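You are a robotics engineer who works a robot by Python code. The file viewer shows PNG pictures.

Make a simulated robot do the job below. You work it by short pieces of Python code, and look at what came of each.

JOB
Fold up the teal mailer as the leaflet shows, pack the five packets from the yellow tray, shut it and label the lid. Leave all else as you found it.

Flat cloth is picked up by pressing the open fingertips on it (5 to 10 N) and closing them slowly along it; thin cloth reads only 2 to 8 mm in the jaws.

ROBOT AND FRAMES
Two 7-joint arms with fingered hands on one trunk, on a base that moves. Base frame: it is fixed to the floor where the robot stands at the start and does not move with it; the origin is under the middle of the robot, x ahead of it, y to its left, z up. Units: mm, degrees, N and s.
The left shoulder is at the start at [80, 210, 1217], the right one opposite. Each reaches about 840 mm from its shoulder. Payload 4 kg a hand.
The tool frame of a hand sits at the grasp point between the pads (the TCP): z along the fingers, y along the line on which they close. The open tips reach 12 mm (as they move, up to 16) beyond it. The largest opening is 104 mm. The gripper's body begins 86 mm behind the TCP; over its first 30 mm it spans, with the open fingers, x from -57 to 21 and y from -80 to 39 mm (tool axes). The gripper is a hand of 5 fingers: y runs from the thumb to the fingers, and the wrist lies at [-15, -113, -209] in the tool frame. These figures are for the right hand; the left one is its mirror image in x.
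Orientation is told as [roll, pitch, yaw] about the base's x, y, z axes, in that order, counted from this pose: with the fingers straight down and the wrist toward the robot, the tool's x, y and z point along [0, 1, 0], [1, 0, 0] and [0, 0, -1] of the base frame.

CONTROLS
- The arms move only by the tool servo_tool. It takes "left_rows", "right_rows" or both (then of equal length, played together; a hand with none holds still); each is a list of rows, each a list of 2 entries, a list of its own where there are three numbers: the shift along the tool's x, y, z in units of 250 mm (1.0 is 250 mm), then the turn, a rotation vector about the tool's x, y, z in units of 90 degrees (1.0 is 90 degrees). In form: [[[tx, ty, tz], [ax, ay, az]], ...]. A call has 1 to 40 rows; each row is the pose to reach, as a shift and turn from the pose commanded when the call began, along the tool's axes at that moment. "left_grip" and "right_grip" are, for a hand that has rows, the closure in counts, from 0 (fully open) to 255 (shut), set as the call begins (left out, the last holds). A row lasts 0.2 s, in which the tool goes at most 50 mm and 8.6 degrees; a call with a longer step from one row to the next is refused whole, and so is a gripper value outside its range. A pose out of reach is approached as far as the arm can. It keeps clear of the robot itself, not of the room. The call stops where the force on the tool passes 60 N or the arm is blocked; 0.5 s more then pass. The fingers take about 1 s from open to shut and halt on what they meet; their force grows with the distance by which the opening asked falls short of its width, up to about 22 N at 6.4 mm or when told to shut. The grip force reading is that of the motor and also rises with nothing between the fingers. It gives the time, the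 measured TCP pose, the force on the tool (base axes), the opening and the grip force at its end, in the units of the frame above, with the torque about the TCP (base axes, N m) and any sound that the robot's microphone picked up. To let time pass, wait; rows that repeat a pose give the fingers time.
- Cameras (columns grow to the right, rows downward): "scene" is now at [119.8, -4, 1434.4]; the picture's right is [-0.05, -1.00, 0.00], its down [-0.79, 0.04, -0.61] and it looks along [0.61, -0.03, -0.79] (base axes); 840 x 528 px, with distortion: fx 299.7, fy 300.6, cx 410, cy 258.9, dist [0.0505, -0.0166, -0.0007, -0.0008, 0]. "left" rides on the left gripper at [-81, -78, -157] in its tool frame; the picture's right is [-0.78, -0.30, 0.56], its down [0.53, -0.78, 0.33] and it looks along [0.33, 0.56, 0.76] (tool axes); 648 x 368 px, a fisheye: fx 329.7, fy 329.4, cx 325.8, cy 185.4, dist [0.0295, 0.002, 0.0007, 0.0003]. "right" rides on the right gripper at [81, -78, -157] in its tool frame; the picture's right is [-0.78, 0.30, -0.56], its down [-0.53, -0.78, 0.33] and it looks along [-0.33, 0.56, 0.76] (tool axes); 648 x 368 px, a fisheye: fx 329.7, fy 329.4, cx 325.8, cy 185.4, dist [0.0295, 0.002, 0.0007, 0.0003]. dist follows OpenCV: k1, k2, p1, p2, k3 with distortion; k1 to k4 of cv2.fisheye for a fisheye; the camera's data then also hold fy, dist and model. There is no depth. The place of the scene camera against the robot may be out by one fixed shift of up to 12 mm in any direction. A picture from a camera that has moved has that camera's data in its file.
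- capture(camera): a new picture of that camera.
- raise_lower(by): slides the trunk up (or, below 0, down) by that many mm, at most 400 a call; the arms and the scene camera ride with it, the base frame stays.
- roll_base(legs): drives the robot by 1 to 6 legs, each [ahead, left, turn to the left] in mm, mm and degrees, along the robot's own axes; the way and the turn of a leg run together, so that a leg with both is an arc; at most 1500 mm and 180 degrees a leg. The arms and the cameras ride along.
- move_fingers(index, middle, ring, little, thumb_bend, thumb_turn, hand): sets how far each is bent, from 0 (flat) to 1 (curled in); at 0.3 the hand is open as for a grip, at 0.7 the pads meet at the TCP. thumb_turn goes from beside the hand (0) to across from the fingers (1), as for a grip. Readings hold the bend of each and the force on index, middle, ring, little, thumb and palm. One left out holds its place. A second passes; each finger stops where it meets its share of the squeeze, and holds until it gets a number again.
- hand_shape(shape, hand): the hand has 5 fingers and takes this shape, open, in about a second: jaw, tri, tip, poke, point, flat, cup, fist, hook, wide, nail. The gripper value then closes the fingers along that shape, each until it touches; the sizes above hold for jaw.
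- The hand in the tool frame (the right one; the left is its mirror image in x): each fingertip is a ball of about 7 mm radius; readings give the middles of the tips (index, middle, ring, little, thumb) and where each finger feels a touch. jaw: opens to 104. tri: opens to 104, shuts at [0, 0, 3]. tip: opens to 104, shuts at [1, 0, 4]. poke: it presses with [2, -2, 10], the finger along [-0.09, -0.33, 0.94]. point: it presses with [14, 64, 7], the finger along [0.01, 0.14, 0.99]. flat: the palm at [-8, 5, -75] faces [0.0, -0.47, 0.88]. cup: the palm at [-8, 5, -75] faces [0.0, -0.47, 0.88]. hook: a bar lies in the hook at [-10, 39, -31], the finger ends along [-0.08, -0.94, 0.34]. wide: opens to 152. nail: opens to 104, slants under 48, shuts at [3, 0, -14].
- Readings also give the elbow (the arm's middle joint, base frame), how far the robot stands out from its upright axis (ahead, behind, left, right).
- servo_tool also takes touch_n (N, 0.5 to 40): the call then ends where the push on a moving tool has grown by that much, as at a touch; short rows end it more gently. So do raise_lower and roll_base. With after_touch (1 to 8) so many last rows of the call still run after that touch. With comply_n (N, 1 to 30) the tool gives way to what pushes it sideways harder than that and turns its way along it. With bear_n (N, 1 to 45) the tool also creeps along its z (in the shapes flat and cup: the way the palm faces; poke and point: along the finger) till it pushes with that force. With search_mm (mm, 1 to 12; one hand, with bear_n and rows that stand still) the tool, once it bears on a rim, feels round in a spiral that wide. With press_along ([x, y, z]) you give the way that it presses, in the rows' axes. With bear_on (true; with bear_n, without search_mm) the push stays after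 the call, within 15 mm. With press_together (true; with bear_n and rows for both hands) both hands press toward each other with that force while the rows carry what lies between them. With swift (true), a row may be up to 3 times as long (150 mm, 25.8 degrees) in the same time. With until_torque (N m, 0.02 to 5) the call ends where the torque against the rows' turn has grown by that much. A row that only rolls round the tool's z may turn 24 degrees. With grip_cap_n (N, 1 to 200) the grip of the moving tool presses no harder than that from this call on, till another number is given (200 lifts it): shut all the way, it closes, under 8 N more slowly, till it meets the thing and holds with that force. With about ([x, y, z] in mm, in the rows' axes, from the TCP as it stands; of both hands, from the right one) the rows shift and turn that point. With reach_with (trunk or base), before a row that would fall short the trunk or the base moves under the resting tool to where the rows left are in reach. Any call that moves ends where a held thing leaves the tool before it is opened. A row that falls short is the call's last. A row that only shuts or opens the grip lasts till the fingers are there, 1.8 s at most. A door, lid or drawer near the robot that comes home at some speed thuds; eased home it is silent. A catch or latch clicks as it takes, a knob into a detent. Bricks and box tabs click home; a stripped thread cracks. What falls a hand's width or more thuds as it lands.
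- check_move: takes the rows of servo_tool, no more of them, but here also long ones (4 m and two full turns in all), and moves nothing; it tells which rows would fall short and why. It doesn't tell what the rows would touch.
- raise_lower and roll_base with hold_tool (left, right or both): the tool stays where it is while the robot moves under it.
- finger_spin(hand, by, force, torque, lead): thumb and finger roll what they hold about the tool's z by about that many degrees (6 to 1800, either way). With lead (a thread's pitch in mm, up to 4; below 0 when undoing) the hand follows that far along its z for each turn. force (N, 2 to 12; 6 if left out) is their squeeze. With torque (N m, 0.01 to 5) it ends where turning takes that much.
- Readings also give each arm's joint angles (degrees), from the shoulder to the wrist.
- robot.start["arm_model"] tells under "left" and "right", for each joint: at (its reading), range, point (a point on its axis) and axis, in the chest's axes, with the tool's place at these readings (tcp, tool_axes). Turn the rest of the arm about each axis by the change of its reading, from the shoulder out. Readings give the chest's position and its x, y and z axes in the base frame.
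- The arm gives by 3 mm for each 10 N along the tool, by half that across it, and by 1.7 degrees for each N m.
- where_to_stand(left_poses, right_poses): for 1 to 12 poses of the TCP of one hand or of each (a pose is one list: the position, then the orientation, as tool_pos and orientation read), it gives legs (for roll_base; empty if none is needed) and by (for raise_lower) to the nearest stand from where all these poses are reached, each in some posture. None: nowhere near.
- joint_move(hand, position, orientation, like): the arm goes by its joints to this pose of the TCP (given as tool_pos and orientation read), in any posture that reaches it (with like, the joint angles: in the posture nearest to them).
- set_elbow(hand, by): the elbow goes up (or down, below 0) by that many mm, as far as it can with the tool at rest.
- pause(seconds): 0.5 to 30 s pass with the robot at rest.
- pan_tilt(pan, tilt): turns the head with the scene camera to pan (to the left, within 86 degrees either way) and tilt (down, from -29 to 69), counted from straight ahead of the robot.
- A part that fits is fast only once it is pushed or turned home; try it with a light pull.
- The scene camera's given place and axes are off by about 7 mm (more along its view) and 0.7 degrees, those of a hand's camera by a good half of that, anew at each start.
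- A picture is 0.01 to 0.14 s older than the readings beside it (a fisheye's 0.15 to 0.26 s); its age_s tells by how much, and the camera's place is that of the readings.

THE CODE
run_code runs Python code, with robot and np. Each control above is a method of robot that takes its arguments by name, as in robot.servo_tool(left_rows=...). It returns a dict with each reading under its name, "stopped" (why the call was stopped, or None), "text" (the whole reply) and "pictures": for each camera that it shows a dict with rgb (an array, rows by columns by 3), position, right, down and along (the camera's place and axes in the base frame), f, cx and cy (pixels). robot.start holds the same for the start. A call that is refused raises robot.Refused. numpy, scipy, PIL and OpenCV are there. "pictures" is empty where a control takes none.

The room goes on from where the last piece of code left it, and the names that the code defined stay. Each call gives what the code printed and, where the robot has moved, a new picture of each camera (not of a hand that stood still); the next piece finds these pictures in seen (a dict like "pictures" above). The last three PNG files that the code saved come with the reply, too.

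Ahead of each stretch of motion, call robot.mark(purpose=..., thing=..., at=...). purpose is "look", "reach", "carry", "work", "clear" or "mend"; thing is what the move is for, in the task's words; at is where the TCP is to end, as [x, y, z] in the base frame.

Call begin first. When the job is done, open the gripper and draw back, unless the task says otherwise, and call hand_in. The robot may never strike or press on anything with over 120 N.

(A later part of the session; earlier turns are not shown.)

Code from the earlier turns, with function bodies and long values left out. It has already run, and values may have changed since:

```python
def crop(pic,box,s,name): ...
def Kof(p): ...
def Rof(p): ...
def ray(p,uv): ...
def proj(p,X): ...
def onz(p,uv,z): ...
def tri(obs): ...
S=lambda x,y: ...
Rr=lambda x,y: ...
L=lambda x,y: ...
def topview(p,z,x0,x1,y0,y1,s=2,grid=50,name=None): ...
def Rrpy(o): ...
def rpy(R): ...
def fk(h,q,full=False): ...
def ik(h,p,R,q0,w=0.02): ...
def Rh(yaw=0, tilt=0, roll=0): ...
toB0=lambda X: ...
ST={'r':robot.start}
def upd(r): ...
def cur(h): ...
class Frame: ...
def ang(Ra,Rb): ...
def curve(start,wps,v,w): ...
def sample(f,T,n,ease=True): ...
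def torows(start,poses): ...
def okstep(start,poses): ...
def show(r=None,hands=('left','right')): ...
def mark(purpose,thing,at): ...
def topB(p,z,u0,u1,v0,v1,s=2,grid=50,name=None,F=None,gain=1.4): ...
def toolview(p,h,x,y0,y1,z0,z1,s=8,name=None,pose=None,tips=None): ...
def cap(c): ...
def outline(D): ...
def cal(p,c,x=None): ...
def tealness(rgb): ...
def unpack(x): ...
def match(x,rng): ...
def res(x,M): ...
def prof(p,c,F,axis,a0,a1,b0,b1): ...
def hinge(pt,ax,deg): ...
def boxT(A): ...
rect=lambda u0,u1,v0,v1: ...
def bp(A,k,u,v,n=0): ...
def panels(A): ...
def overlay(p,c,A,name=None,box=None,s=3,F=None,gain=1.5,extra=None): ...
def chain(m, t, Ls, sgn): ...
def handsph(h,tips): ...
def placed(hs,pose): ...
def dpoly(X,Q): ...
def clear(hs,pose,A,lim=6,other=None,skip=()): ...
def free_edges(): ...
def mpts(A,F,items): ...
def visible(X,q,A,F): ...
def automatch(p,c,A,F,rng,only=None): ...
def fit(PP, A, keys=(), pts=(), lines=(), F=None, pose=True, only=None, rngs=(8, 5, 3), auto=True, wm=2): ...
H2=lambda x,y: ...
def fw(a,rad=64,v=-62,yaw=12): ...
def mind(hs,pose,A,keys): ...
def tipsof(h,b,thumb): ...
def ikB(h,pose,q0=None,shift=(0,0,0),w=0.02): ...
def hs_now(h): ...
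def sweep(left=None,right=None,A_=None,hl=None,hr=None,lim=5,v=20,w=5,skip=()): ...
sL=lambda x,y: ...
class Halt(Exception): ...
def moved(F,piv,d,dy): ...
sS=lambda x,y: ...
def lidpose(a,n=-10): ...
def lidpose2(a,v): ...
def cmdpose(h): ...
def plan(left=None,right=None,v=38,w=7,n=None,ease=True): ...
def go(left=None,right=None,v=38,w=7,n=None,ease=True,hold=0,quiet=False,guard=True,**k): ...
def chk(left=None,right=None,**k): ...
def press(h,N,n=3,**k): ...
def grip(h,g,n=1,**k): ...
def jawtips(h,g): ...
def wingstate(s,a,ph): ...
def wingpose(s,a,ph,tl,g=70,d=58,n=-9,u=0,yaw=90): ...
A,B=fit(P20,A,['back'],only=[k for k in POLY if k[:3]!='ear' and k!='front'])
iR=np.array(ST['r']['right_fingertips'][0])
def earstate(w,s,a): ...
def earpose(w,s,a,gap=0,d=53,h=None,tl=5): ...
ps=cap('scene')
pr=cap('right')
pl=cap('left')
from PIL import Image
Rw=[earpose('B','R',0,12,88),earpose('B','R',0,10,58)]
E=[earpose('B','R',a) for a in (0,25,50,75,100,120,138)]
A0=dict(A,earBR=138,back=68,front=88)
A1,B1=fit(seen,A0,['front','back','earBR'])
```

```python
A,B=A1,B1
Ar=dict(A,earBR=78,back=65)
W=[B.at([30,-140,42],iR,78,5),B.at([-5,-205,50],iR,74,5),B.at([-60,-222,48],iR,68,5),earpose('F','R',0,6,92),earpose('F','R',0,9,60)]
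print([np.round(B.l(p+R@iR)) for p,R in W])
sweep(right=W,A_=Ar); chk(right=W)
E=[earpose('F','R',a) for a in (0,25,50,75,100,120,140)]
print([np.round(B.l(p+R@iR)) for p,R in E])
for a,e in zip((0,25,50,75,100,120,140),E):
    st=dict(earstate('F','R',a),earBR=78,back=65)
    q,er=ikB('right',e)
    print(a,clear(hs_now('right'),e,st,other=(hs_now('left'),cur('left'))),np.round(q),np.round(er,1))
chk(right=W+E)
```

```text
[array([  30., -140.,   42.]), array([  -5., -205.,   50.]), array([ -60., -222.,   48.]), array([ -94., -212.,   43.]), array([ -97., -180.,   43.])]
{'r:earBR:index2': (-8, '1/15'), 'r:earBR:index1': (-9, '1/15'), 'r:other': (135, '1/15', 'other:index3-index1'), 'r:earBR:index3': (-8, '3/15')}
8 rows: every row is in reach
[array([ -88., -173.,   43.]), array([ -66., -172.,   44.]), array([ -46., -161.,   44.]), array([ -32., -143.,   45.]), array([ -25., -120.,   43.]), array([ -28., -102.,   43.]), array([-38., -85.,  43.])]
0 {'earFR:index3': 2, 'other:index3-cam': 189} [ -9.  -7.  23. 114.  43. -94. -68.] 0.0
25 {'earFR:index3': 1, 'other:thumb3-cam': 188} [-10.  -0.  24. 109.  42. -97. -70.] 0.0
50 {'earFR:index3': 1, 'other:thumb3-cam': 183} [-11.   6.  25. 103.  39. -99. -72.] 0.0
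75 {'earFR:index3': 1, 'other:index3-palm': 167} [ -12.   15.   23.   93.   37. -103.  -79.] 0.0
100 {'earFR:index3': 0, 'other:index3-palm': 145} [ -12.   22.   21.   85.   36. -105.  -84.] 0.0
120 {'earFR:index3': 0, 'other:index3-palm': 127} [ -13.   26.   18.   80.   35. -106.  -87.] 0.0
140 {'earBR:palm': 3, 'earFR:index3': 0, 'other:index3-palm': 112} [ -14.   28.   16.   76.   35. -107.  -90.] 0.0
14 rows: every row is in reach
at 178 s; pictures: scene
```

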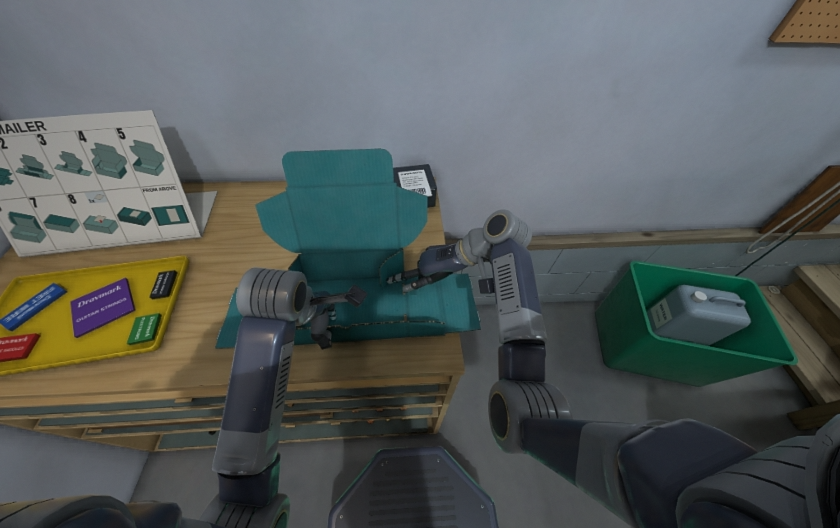

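```python
mark('reach','front right ear of the mailer',W[-1][0])
go(right=W,v=34)
mark('work','front right ear of the mailer',E[-1][0])
go(right=E,v=14,w=4,hold=1)
A0=dict(A,earBR=78,back=65,earFR=140,front=90)
A1,B1=fit(seen if False else {'scene':cap('scene'),'right':cap('right'),'left':cap('left')},A0,['front','back','earBR','earFR'])
overlay(cap('scene'),'scene',A1,'s.png',box=(200,130,520,370),s=4,F=B1)
```

```text
t 180.3 stopped: None
right B [-132.4 -266.3   11.6] rpyB [-0.5 -4.7 61.8] F [ 1.3 -0.8 -0.5] gap 39.5 ff [0.1, 0.1, 0.1, 0.0, 0.0, 0.0]
   idx [ -98.4 -178.5   43.3] mid [-131.3 -284.1   59.5] thumb [-144.8 -200.9   63.6] q [ -9. -10.  24. 116.  44. -94. -69.]
  >> left_touch: [-, [8.1, 65.0, 10.2], -, -, [-9.6, -6.4, -23.6]]
t 183.3 stopped: None
right B [ -14.1 -177.7   11.1] rpyB [ 0.4 -5.4 97.6] F [ 0.5 -1.8  0.3] gap 39.6 ff [0.8, 0.0, 0.1, 0.1, 0.0, 0.1]
   idx [-37.4 -86.9  44.1] mid [  -2.  -191.9   58.7] thumb [ -61.5 -132.5   64.3] q [ -12.   28.   14.   76.   37. -107.  -89.]
  >> left_touch: [-, [7.9, 66.9, 9.5], -, -, [-3.3, -3.7, -24.1]]
  >> right_touch: [[14.9, 103.6, -23.3], -, -, -, -]
fit: shift [1.4 0.4 0.6] T pose [ -62.8 -101.1] 1.7 {'front': 90, 'back': 66, 'earBR': 74, 'earFR': 140} n {'scene': 44, 'right': 7, 'left': 7} rms 0.46 []
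at 183 s; pictures: scene, right, s.png
```

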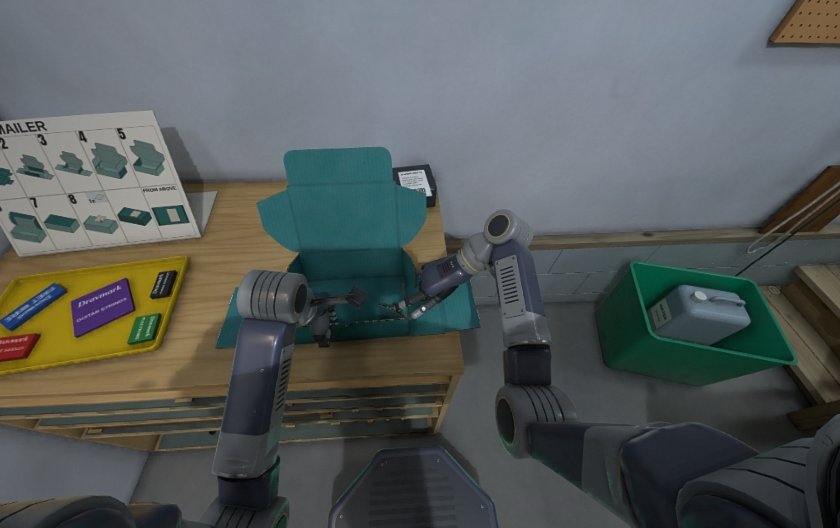

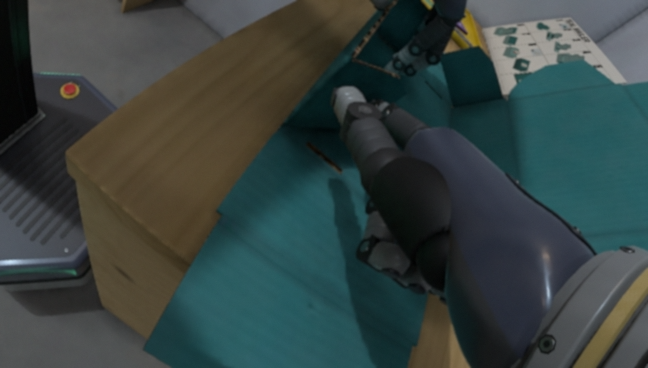

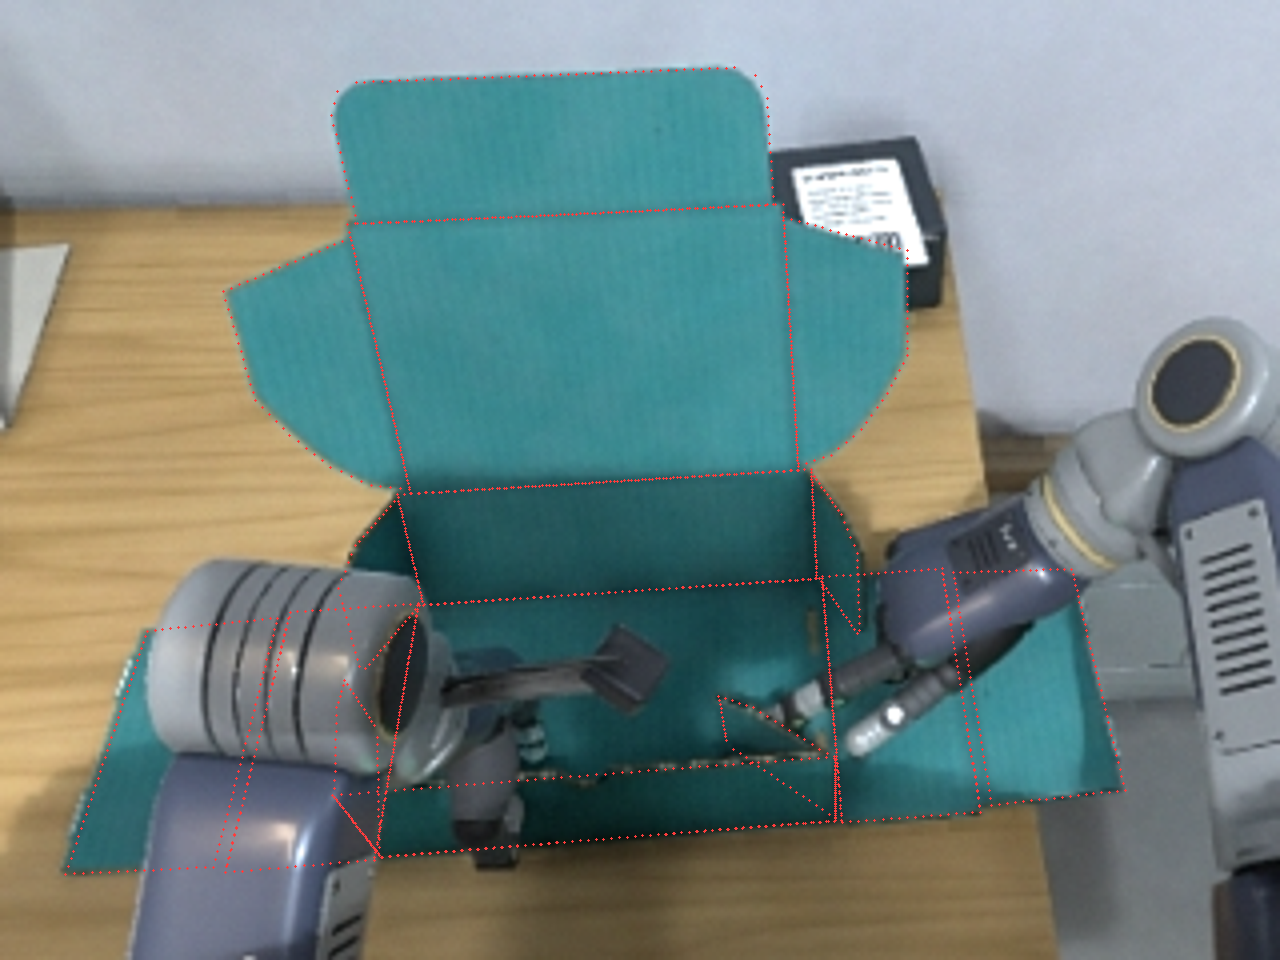

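```python
A,B=A1,B1; A=dict(A,earFR=78)
show()
print(ST['r']['left_bend'],ST['r']['left_force'])
keys=[(0,0,52,62,-22,80),(20,0,50,58,-15,81),(45,0,45,56,-10,83),(70,0,42,56,-9,87),(90,0,40,56,-9,90),(90,30,42,56,-9,90),(90,60,42,54,-9,90),(90,90,36,52,-9,90),(90,110,24,54,-9,90),(90,128,10,54,-9,90)]
hj=handsph('right',jawtips('right',70))
KP=[wingpose('R',a,ph,tl,70,d,n,u=-3,yaw=y) for a,ph,tl,d,n,y in keys]
q=None
for k,p in zip(keys,KP):
    st=wingstate('R',k[0],k[1]); q,e=ikB('right',p,q)
    print(k,np.round(B.l(p[0])),clear(hj,p,st,other=(hs_now('left'),cur('left'))),np.round(q),round(float(e),1))
pre=(KP[0][0]+B.R@[0,-40,0],KP[0][1])
W=[B.at([-22,-140,50],iR,92,8),B.at([-10,-225,58],iR,85,25),pre]
sweep(right=W); chk(right=W+KP)
print(np.round(B.l(pre[0]+pre[1]@iR)))
for nm,j in robot.start['arm_model']['right'].items():
    if isinstance(j,list) and isinstance(j[0],dict): print([x['range'] for x in j])
```

```text
t 183.3 stopped: None
left B [-81.9  50.   31.8] rpyB [ 0.6 18.2  1.2] F [-5.3  0.6 18.6] gap 61.6 ff [0.1, 18.8, 0.0, 0.0, 5.0, 0.0]
   idx [-27.6  45.6  10.9] mid [-21.7  61.9  10.6] thumb [-85.9  43.5  61.6] q [   3.    6.  -12.  114.   -3. -102.   11.]
right B [ -17.4 -177.9   11.1] rpyB [ 0.4 -5.4 97.1] F [ 0.5 -1.8  0.3] gap 39.6 ff [0.8, 0.0, 0.1, 0.1, 0.0, 0.1]
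   idx [-39.8 -86.9  44.1] mid [  -5.4 -192.3   58.7] thumb [ -64.3 -132.2   64.3] q [ -12.   28.   14.   76.   37. -107.  -89.]
  >> left_touch: [-, [7.9, 66.9, 9.5], -, -, [-3.3, -3.7, -24.1]]
  >> right_touch: [[14.9, 103.6, -23.3], -, -, -, -]
[0.3, 0.28, 0.3, 0.3, 0.5, 0.98] [-5.3, -0.3, 18.6]
(0, 0, 52, 62, -22, 80) [ -19. -296.  -50.] {'innerR:ring2': -8, 'innerR:little3': 6, 'innerR:middle2': -8, 'innerR:middle3': -6, 'innerR:index2': -7, 'innerR:index1': 4, 'innerR:ring3': -8, 'innerR:index3': -2, 'other:index3-index3': 298} [  22.   35.   30.   23.   52. -112. -128.] 0.0
(20, 0, 50, 58, -15, 81) [ -19. -290.    7.] {'innerR:ring2': -8, 'innerR:little3': 5, 'innerR:middle2': -7, 'innerR:middle3': -6, 'innerR:index2': -9, 'innerR:ring3': -7, 'innerR:index3': -7, 'other:index2-cam': 261} [  18.   28.   23.   46.   67. -115. -111.] 0.0
(45, 0, 45, 56, -10, 83) [ -18. -261.   66.] {'innerR:ring2': -7, 'innerR:middle2': -5, 'innerR:middle3': -8, 'innerR:index2': -8, 'innerR:ring3': -6, 'innerR:index3': -8, 'other:index2-cam': 206} [  10.   25.   22.   66.   72. -115.  -95.] 0.0
(70, 0, 42, 56, -9, 87) [ -16. -215.  104.] {'innerR:ring2': -2, 'innerR:middle2': -8, 'innerR:middle3': -8, 'innerR:index2': -2, 'innerR:ring3': -1, 'innerR:index3': -2, 'other:index2-cam': 152} [   4.   26.   20.   74.   73. -112.  -85.] 0.0
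(90, 0, 40, 56, -9, 90) [ -14. -169.  117.] {'innerR:ring2': 4, 'innerR:middle2': -3, 'innerR:middle3': -2, 'innerR:index2': 4, 'innerR:ring3': 3, 'innerR:index3': 2, 'other:index2-cam': 114} [  -2.   27.   17.   76.   72. -109.  -81.] 0.0
(90, 30, 42, 56, -9, 90) [ -14. -138.  112.] {'innerR:index3': 2, 'innerR:middle3': 1, 'innerR:ring3': 5, 'other:index2-cam': 97} [  -6.   25.   17.   76.   74. -104.  -82.] 0.0
(90, 60, 42, 54, -9, 90) [ -14. -114.   93.] {'innerR:index3': 1, 'innerR:middle3': 1, 'innerR:ring3': 5, 'other:index1-cam': 92} [ -9.  24.  16.  74.  73. -99. -84.] 0.0
(90, 90, 36, 52, -9, 90) [ -14. -105.   71.] {'sideR:thumb3': 5, 'innerR:index3': 1, 'innerR:middle3': 1, 'innerR:ring3': 5, 'other:index3-palm': 90} [-10.  24.  14.  74.  68. -97. -84.] 0.0
(90, 110, 24, 54, -9, 90) [ -14. -106.   59.] {'innerR:index3': 1, 'innerR:middle3': 1, 'innerR:ring3': 5, 'other:middle2-palm': 82} [-11.  25.  10.  78.  57. -97. -79.] 0.0
(90, 128, 10, 54, -9, 90) [ -14. -113.   53.] {'innerR:index3': 0, 'innerR:middle3': 1, 'innerR:ring3': 4, 'other:middle2-palm': 83} [-12.  28.   5.  81.  45. -99. -72.] 0.0
{'r:earFR:index2': (-8, '1/12'), 'r:earFR:index1': (-6, '1/12'), 'r:other': (125, '1/12', 'other:index3-palm'), 'r:earFR:index3': (-5, '2/12')}
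25 rows: every row is in reach
[ -23. -295.   40.]
at 183 s; pictures: scene
```

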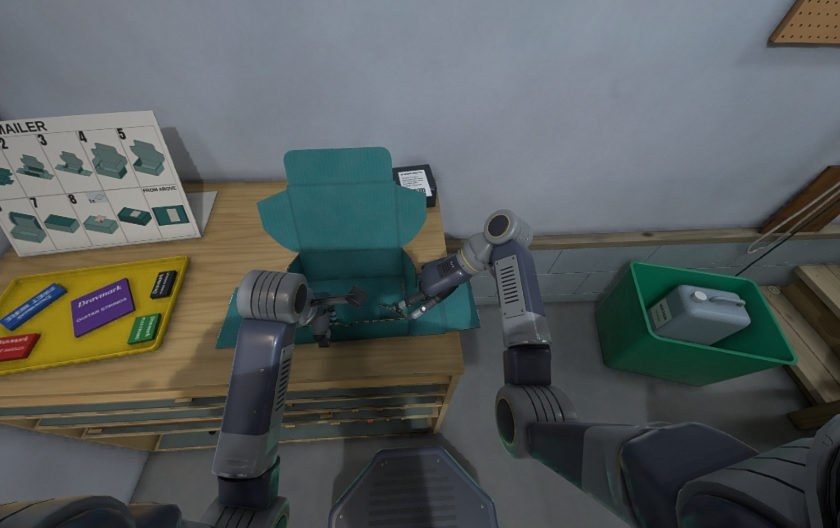

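```python
mark('reach','right side wall of the mailer',KP[0][0])
go(right=W,v=34,quiet=True)
upd(robot.hand_shape(shape='jaw',hand='right')); show(hands=['right'])
sweep(right=[KP[0]],hr=hj,A_=A)
```

```text
t 186.8 stopped: None
right B [ -17.3 -336.   -51.8] rpyB [ -0.7 -52.   80.6] F [-0.6  1.2 -0.3] gap 98.1 ff [0.0, 0.0, 0.1, 0.0, 0.1, 0.0]
   idx [ -16.8 -296.5   -5. ] mid [  -0.1 -300.9  -10.3] thumb [ -32.2 -363.   -95.6] q [  32.   43.   29.    8.   44. -111. -134.]
  >> left_touch: [-, [8.5, 67.1, 8.3], -, -, [-3.1, -3.8, -24.3]]
{'r:innerR:middle2': (-8, '2/2'), 'r:innerR:middle3': (-6, '2/2'), 'r:other': (298, '2/2', 'other:index3-index3'), 'r:innerR:ring2': (-8, '2/2'), 'r:innerR:index2': (-7, '2/2'), 'r:innerR:index1': (4, '2/2'), 'r:innerR:ring3': (-8, '2/2'), 'r:innerR:index3': (-2, '2/2')}
at 187 s; pictures: scene, right
```

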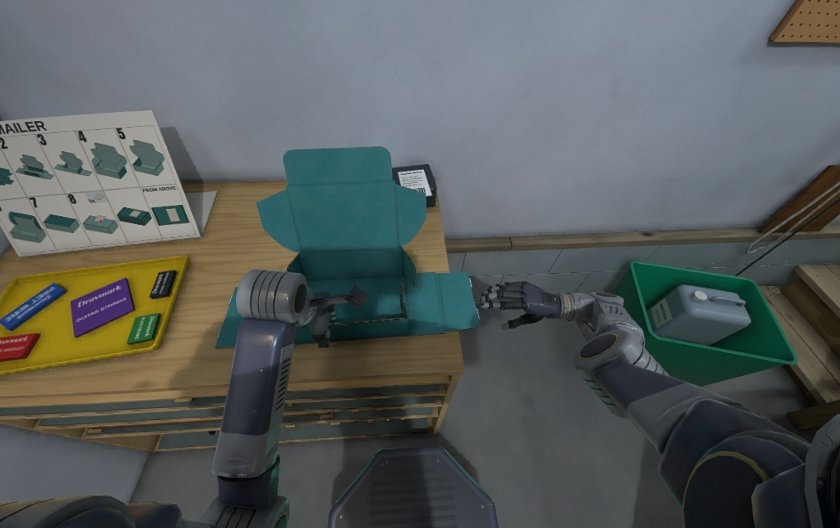

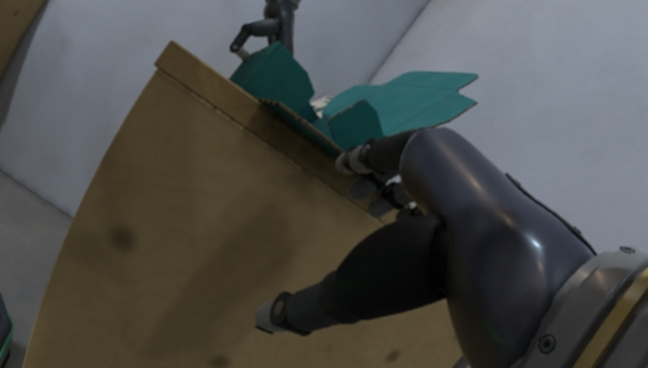

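```python
W=[(KP[0][0]+B.R@[0,-24,-4],KP[0][1])]+KP[:5]
mark('work','right side wall of the mailer',KP[4][0])
go(right=W,v=15,w=3,right_grip=83,hold=1)
def look(A0,keys,pose=True,box=(200,130,520,370),**k):
    PP={'scene':cap('scene'),'right':cap('right'),'left':cap('left')}
    A1,B1=fit(PP,A0,keys,pose=pose,**k)
    overlay(PP['scene'],'scene',A1,'s.png',box=box,s=4,F=B1)
    overlay(PP['right'],'right',A1,'r.png',s=2,F=B1)
    overlay(PP['left'],'left',A1,'l.png',s=2,F=B1)
    return A1,B1,PP
A1,B1,PP=look(dict(A,sideR=90,earFR=90,earBR=90),['front','back','sideR','stripR'])
```

```text
t 191.1 stopped: None
right B [ -13.3 -168.   117.8] rpyB [  0.3 -40.2  90. ] F [1.3 0.3 1. ] gap 72.9 ff [1.0, 0.0, 0.0, 0.1, 0.0, 0.1]
   idx [ -19.1 -132.9  141.2] mid [  -2.8 -133.2  142.4] thumb [ -13.5 -198.1   87.9] q [   2.   26.   11.   77.   75. -107.  -80.]
  >> left_touch: [-, [7.7, 66.1, 8.9], -, -, [-3.1, -4.5, -24.1]]
  >> right_touch: [[9.6, 45.2, 12.1], -, -, -, -]
fit: shift [-0.1 -0.1 -0.3] T pose [ -62.9 -101.2] 1.5 {'front': 90, 'back': 63, 'sideR': 90, 'stripR': 0} n {'scene': 28, 'right': 0, 'left': 10} rms 0.43 []
at 191 s; pictures: scene, right, s.png, r.png, l.png
```

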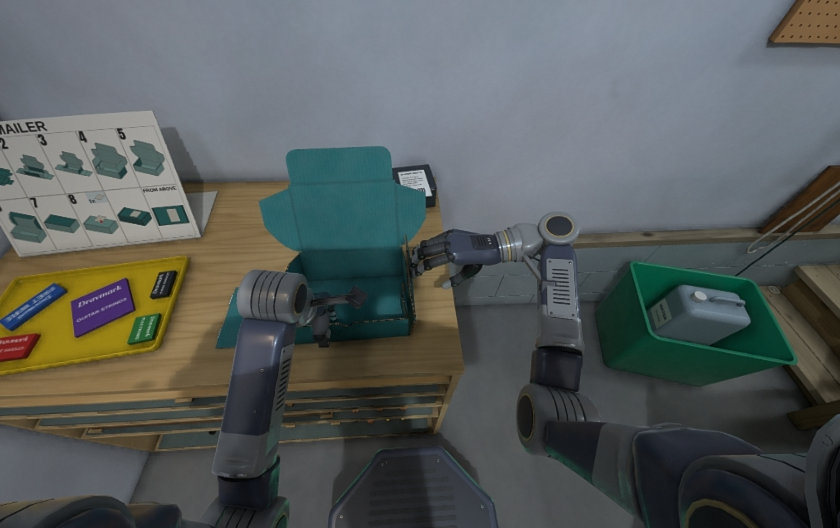

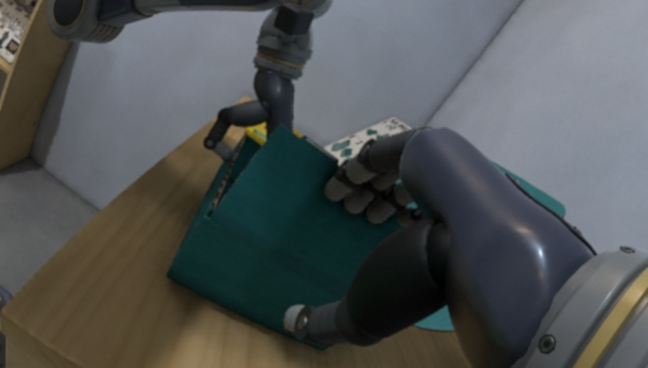

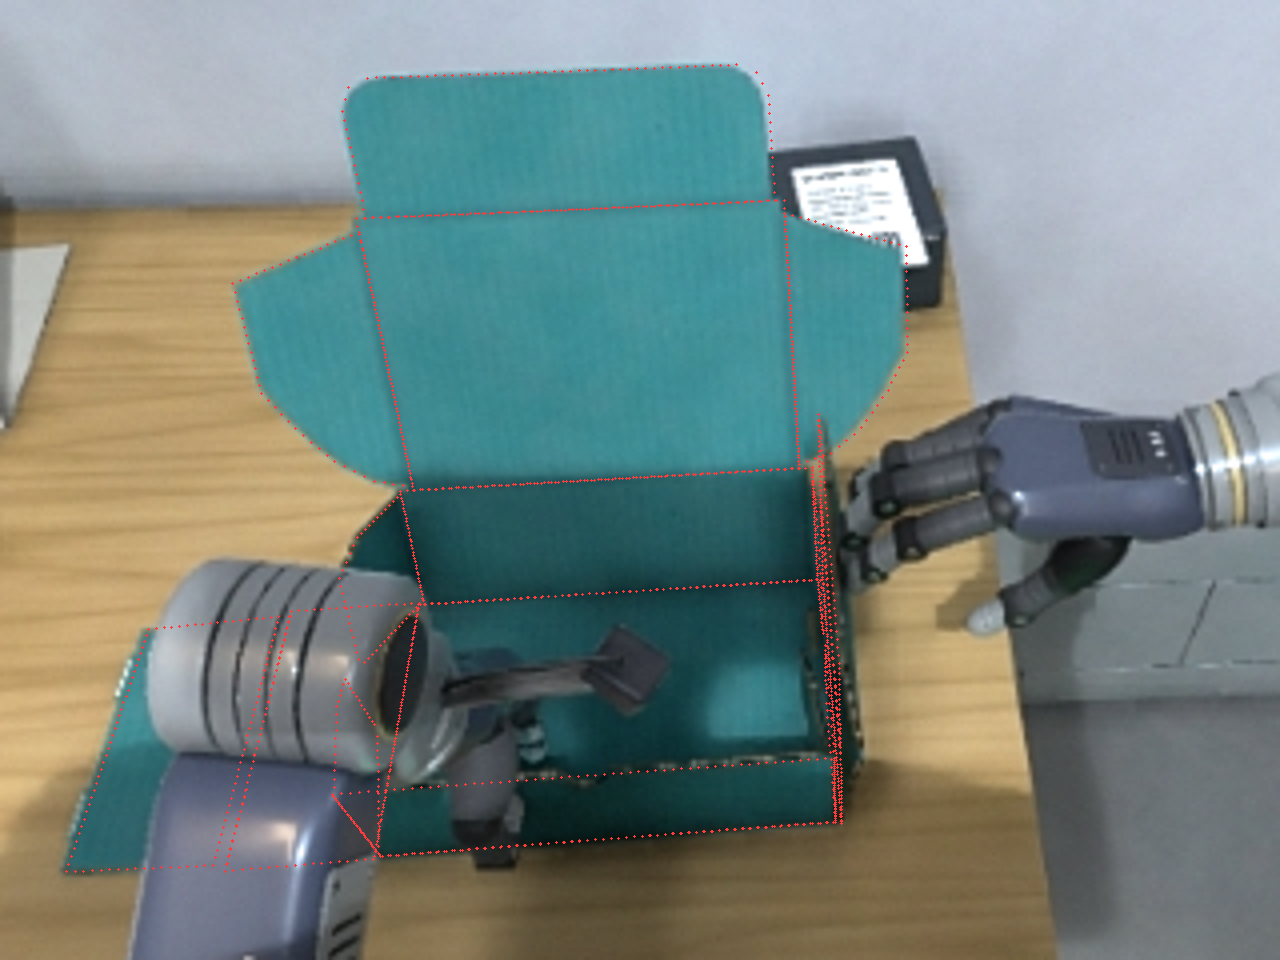

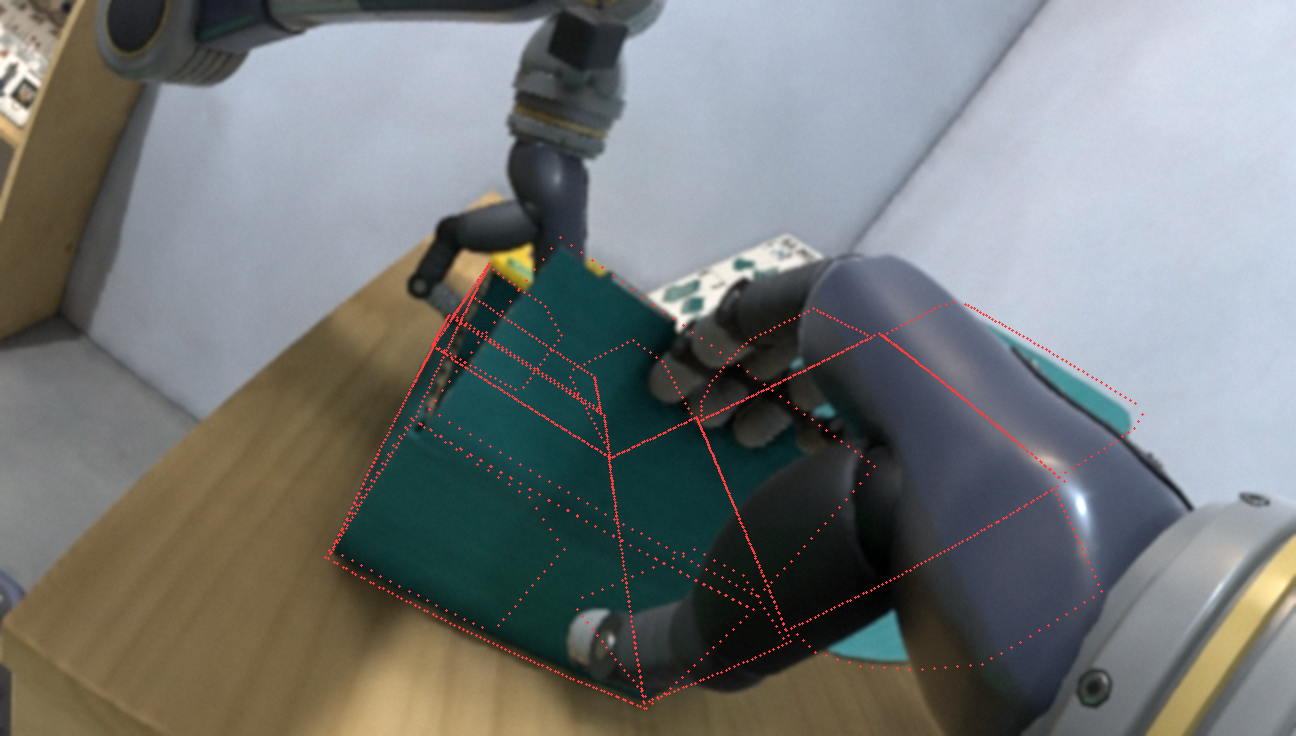

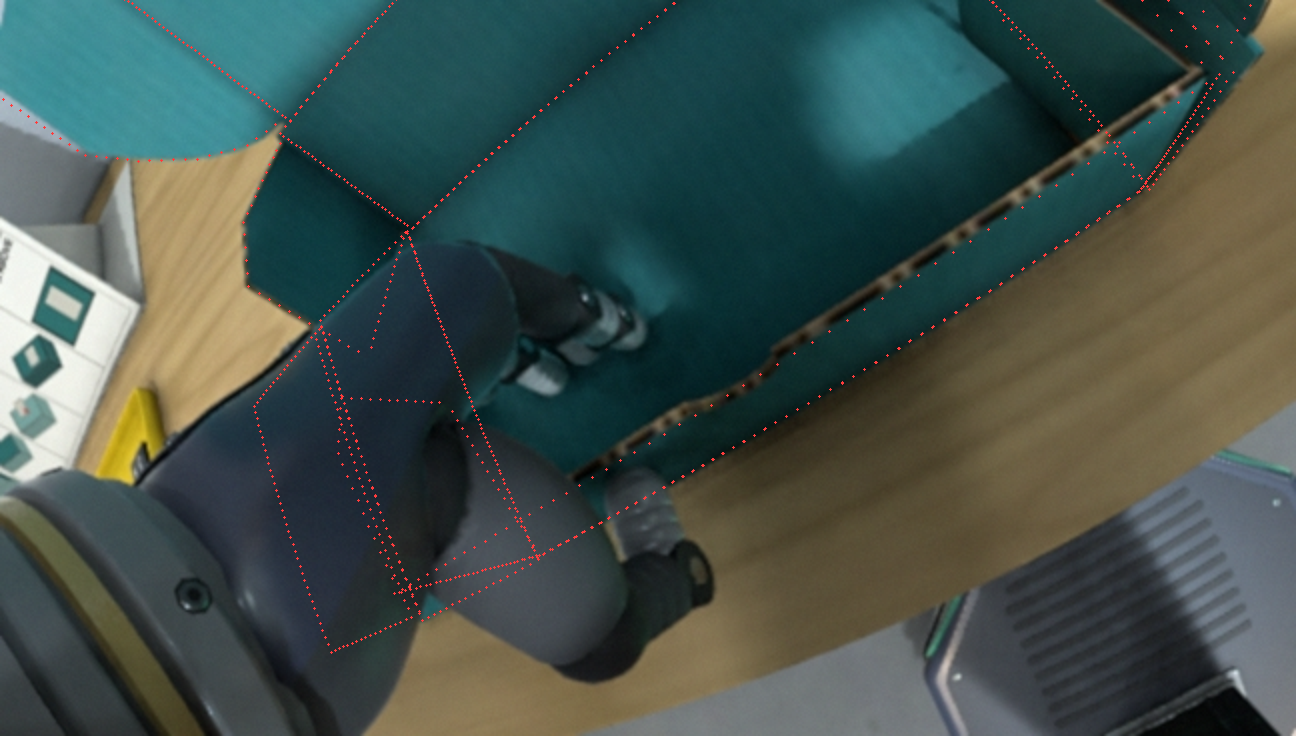

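```python
crop(PP['right'],(140,90,400,330),5,'r.png')
crop(PP['left'],(440,0,648,130),6,'l.png')
pts=[('right','innerR',(-74,-278.6),(280,124.5)),('right','sideR',(-80.5,-198.2),(203.5,216)),('right','sideR',(-80.5,-123),(166,276)),('left','sideR',(-80.5,-198.2),(630,24))]
A2,B2=fit(PP,dict(A1,sideR=85,earFR=100),['front','back','sideR','stripR','earFR'],pts=pts,F=B1)
overlay(PP['scene'],'scene',A2,'s.png',box=(360,210,460,350),s=8,F=B2)
```

```text
fit: shift [ 0.9  0.4 -0. ] T pose [ -62.  -100.8] 1.5 {'front': 82, 'back': 63, 'sideR': 82, 'stripR': 6, 'earFR': 100} n {'scene': 28, 'right': 3, 'left': 9} rms 1.08 [-0.2 -0.1 -0.9  0.9 -2.5  2.4 -0.6  0.1]
at 191 s; pictures: r.png, l.png, s.png
```

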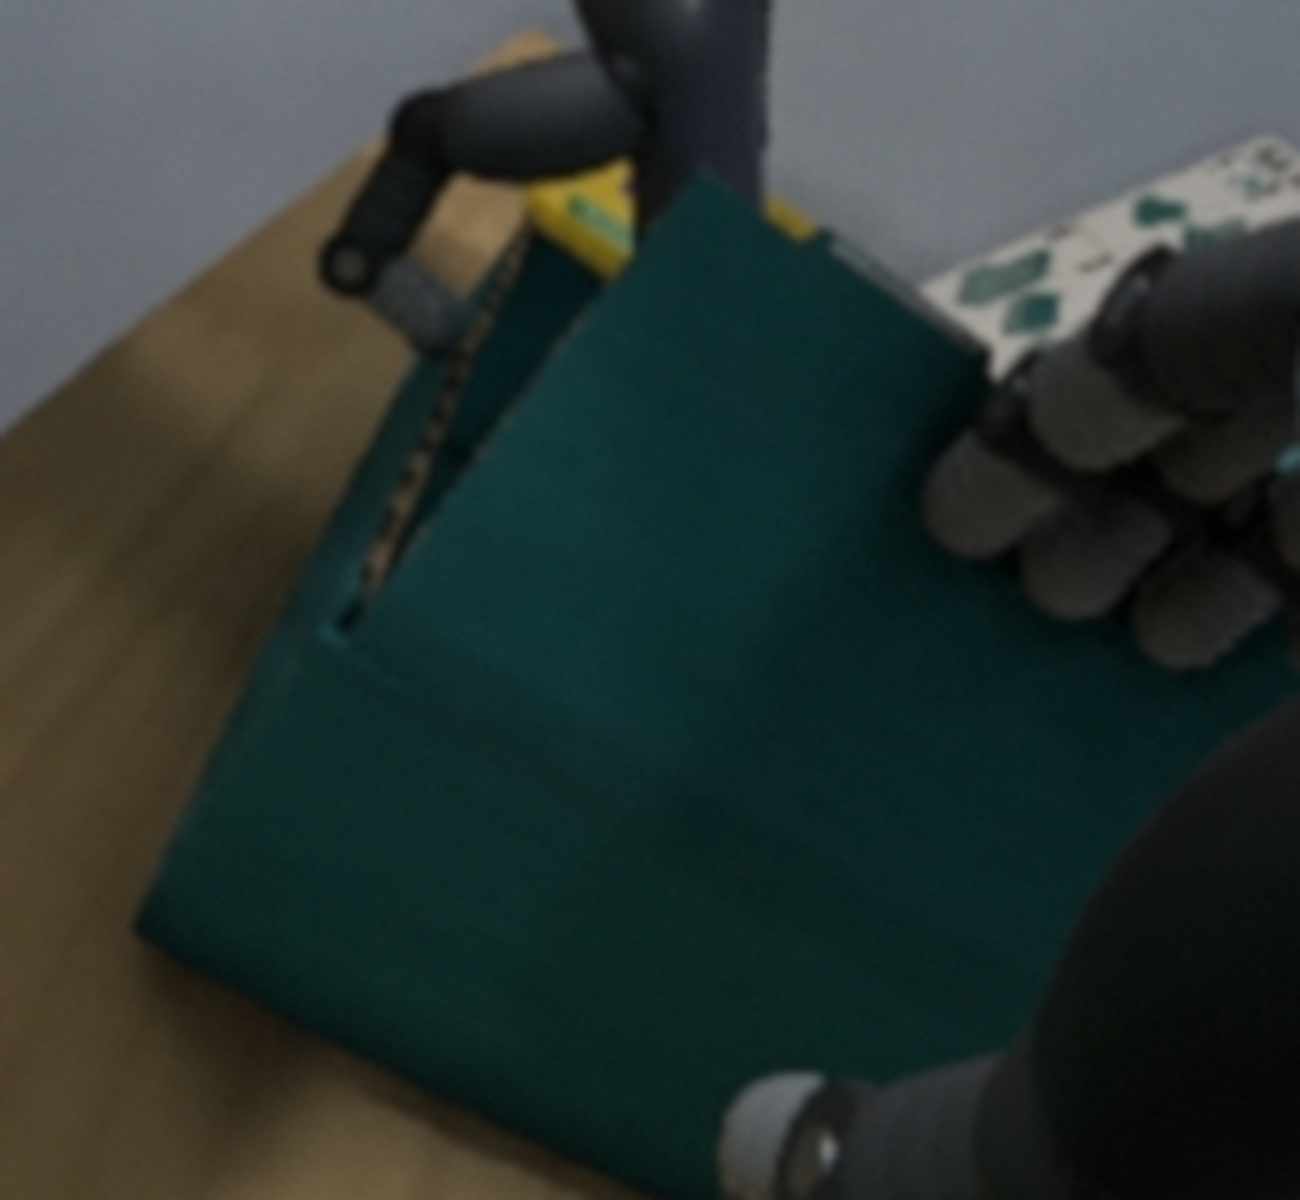

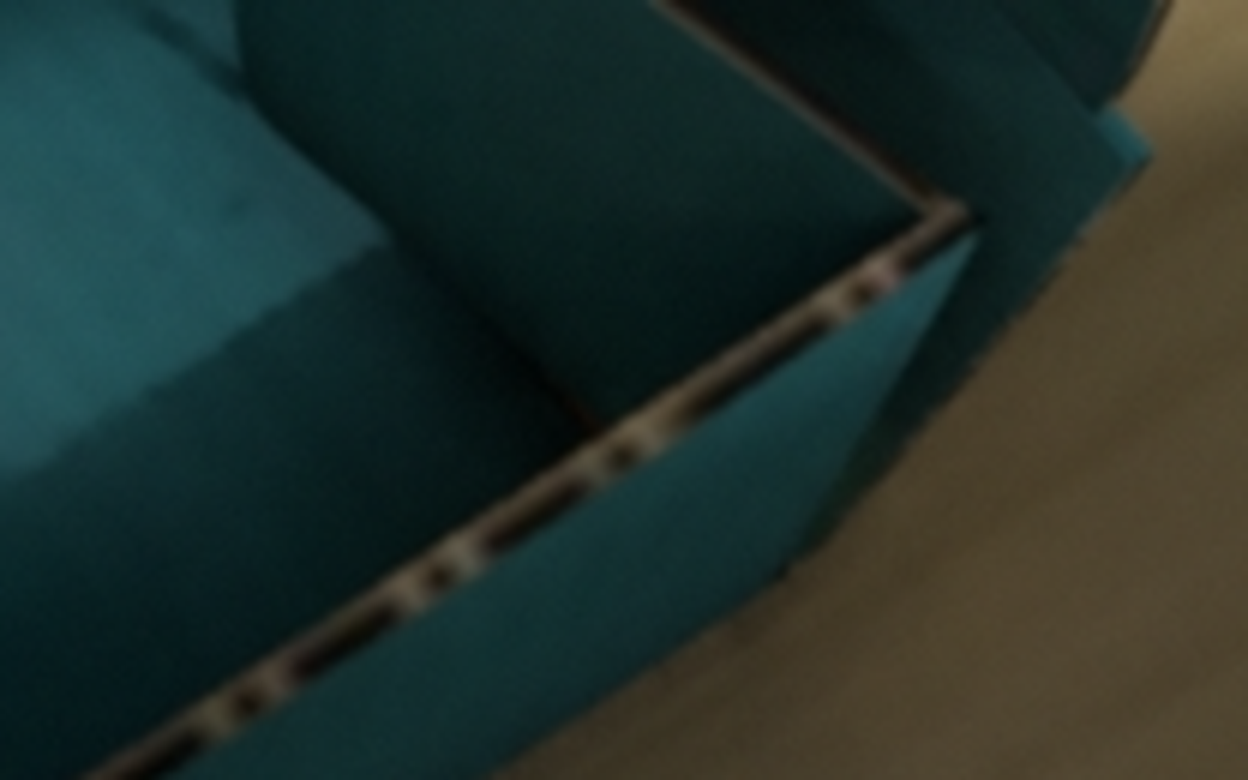

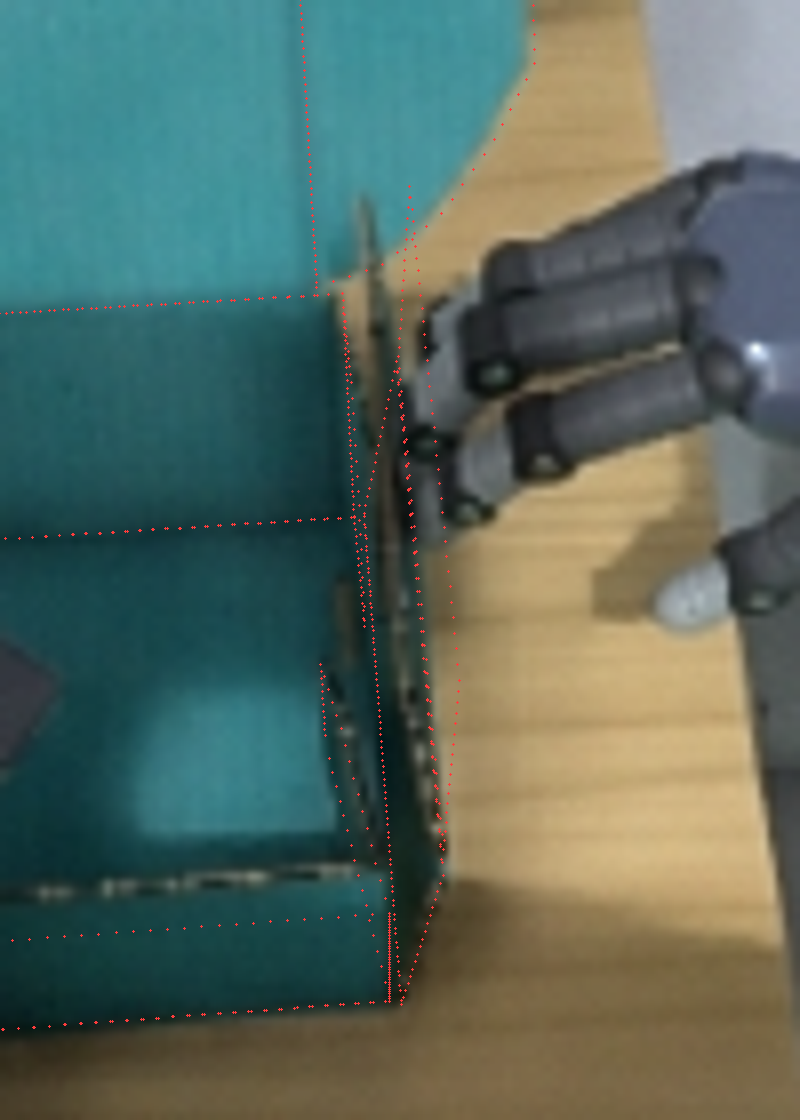

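```python
A=dict(A1,sideR=85,stripR=6,earFR=100,front=91); B=B1
ks=[(90,15,41,54),(90,35,42,53),(90,55,42,52),(90,72,40,52)]
W=[wingpose('R',a,ph,tl,73,d,-9,u=-3,yaw=90) for a,ph,tl,d in ks]
print([np.round(B.l(p+R@jawtips('right',73)[1])) for p,R in W])
mark('work','right inner wall of the mailer',W[-1][0])
go(right=W,v=8,w=3,hold=1)
A1,B1,PP=look(dict(A,sideR=90,stripR=36,innerR=36,earBR=110),['back','stripR','innerR'],box=(260,130,500,370))
```

```text
[array([  -3., -117.,  138.]), array([ -3., -98., 131.]), array([ -3., -83., 120.]), array([ -3., -72., 106.])]
t 193.4 stopped: None
right B [ -15.2 -111.6   84.5] rpyB [ -0.4 -40.3  90.4] F [-1.8 -2.5  3.5] gap 70.8 ff [0.0, 4.3, 0.0, 0.1, 0.0, 0.0]
   idx [-21.1 -77.7 109.1] mid [ -4.4 -77.4 109.8] thumb [ -15.  -141.7   54.5] q [ -4.  23.   9.  75.  75. -96. -84.]
  >> left_touch: [-, [9.0, 66.7, 9.1], -, -, [-3.1, -3.6, -23.6]]
  >> right_touch: [-, [-8.6, 42.6, 12.3], -, -, -]
fit: shift [-0.2  1.  -0.5] T pose [ -63.1 -100.2] 1.0 {'back': 64, 'stripR': 36, 'innerR': 36} n {'scene': 36, 'right': 6, 'left': 12} rms 0.39 []
at 193 s; pictures: scene, right, s.png, r.png, l.png
```

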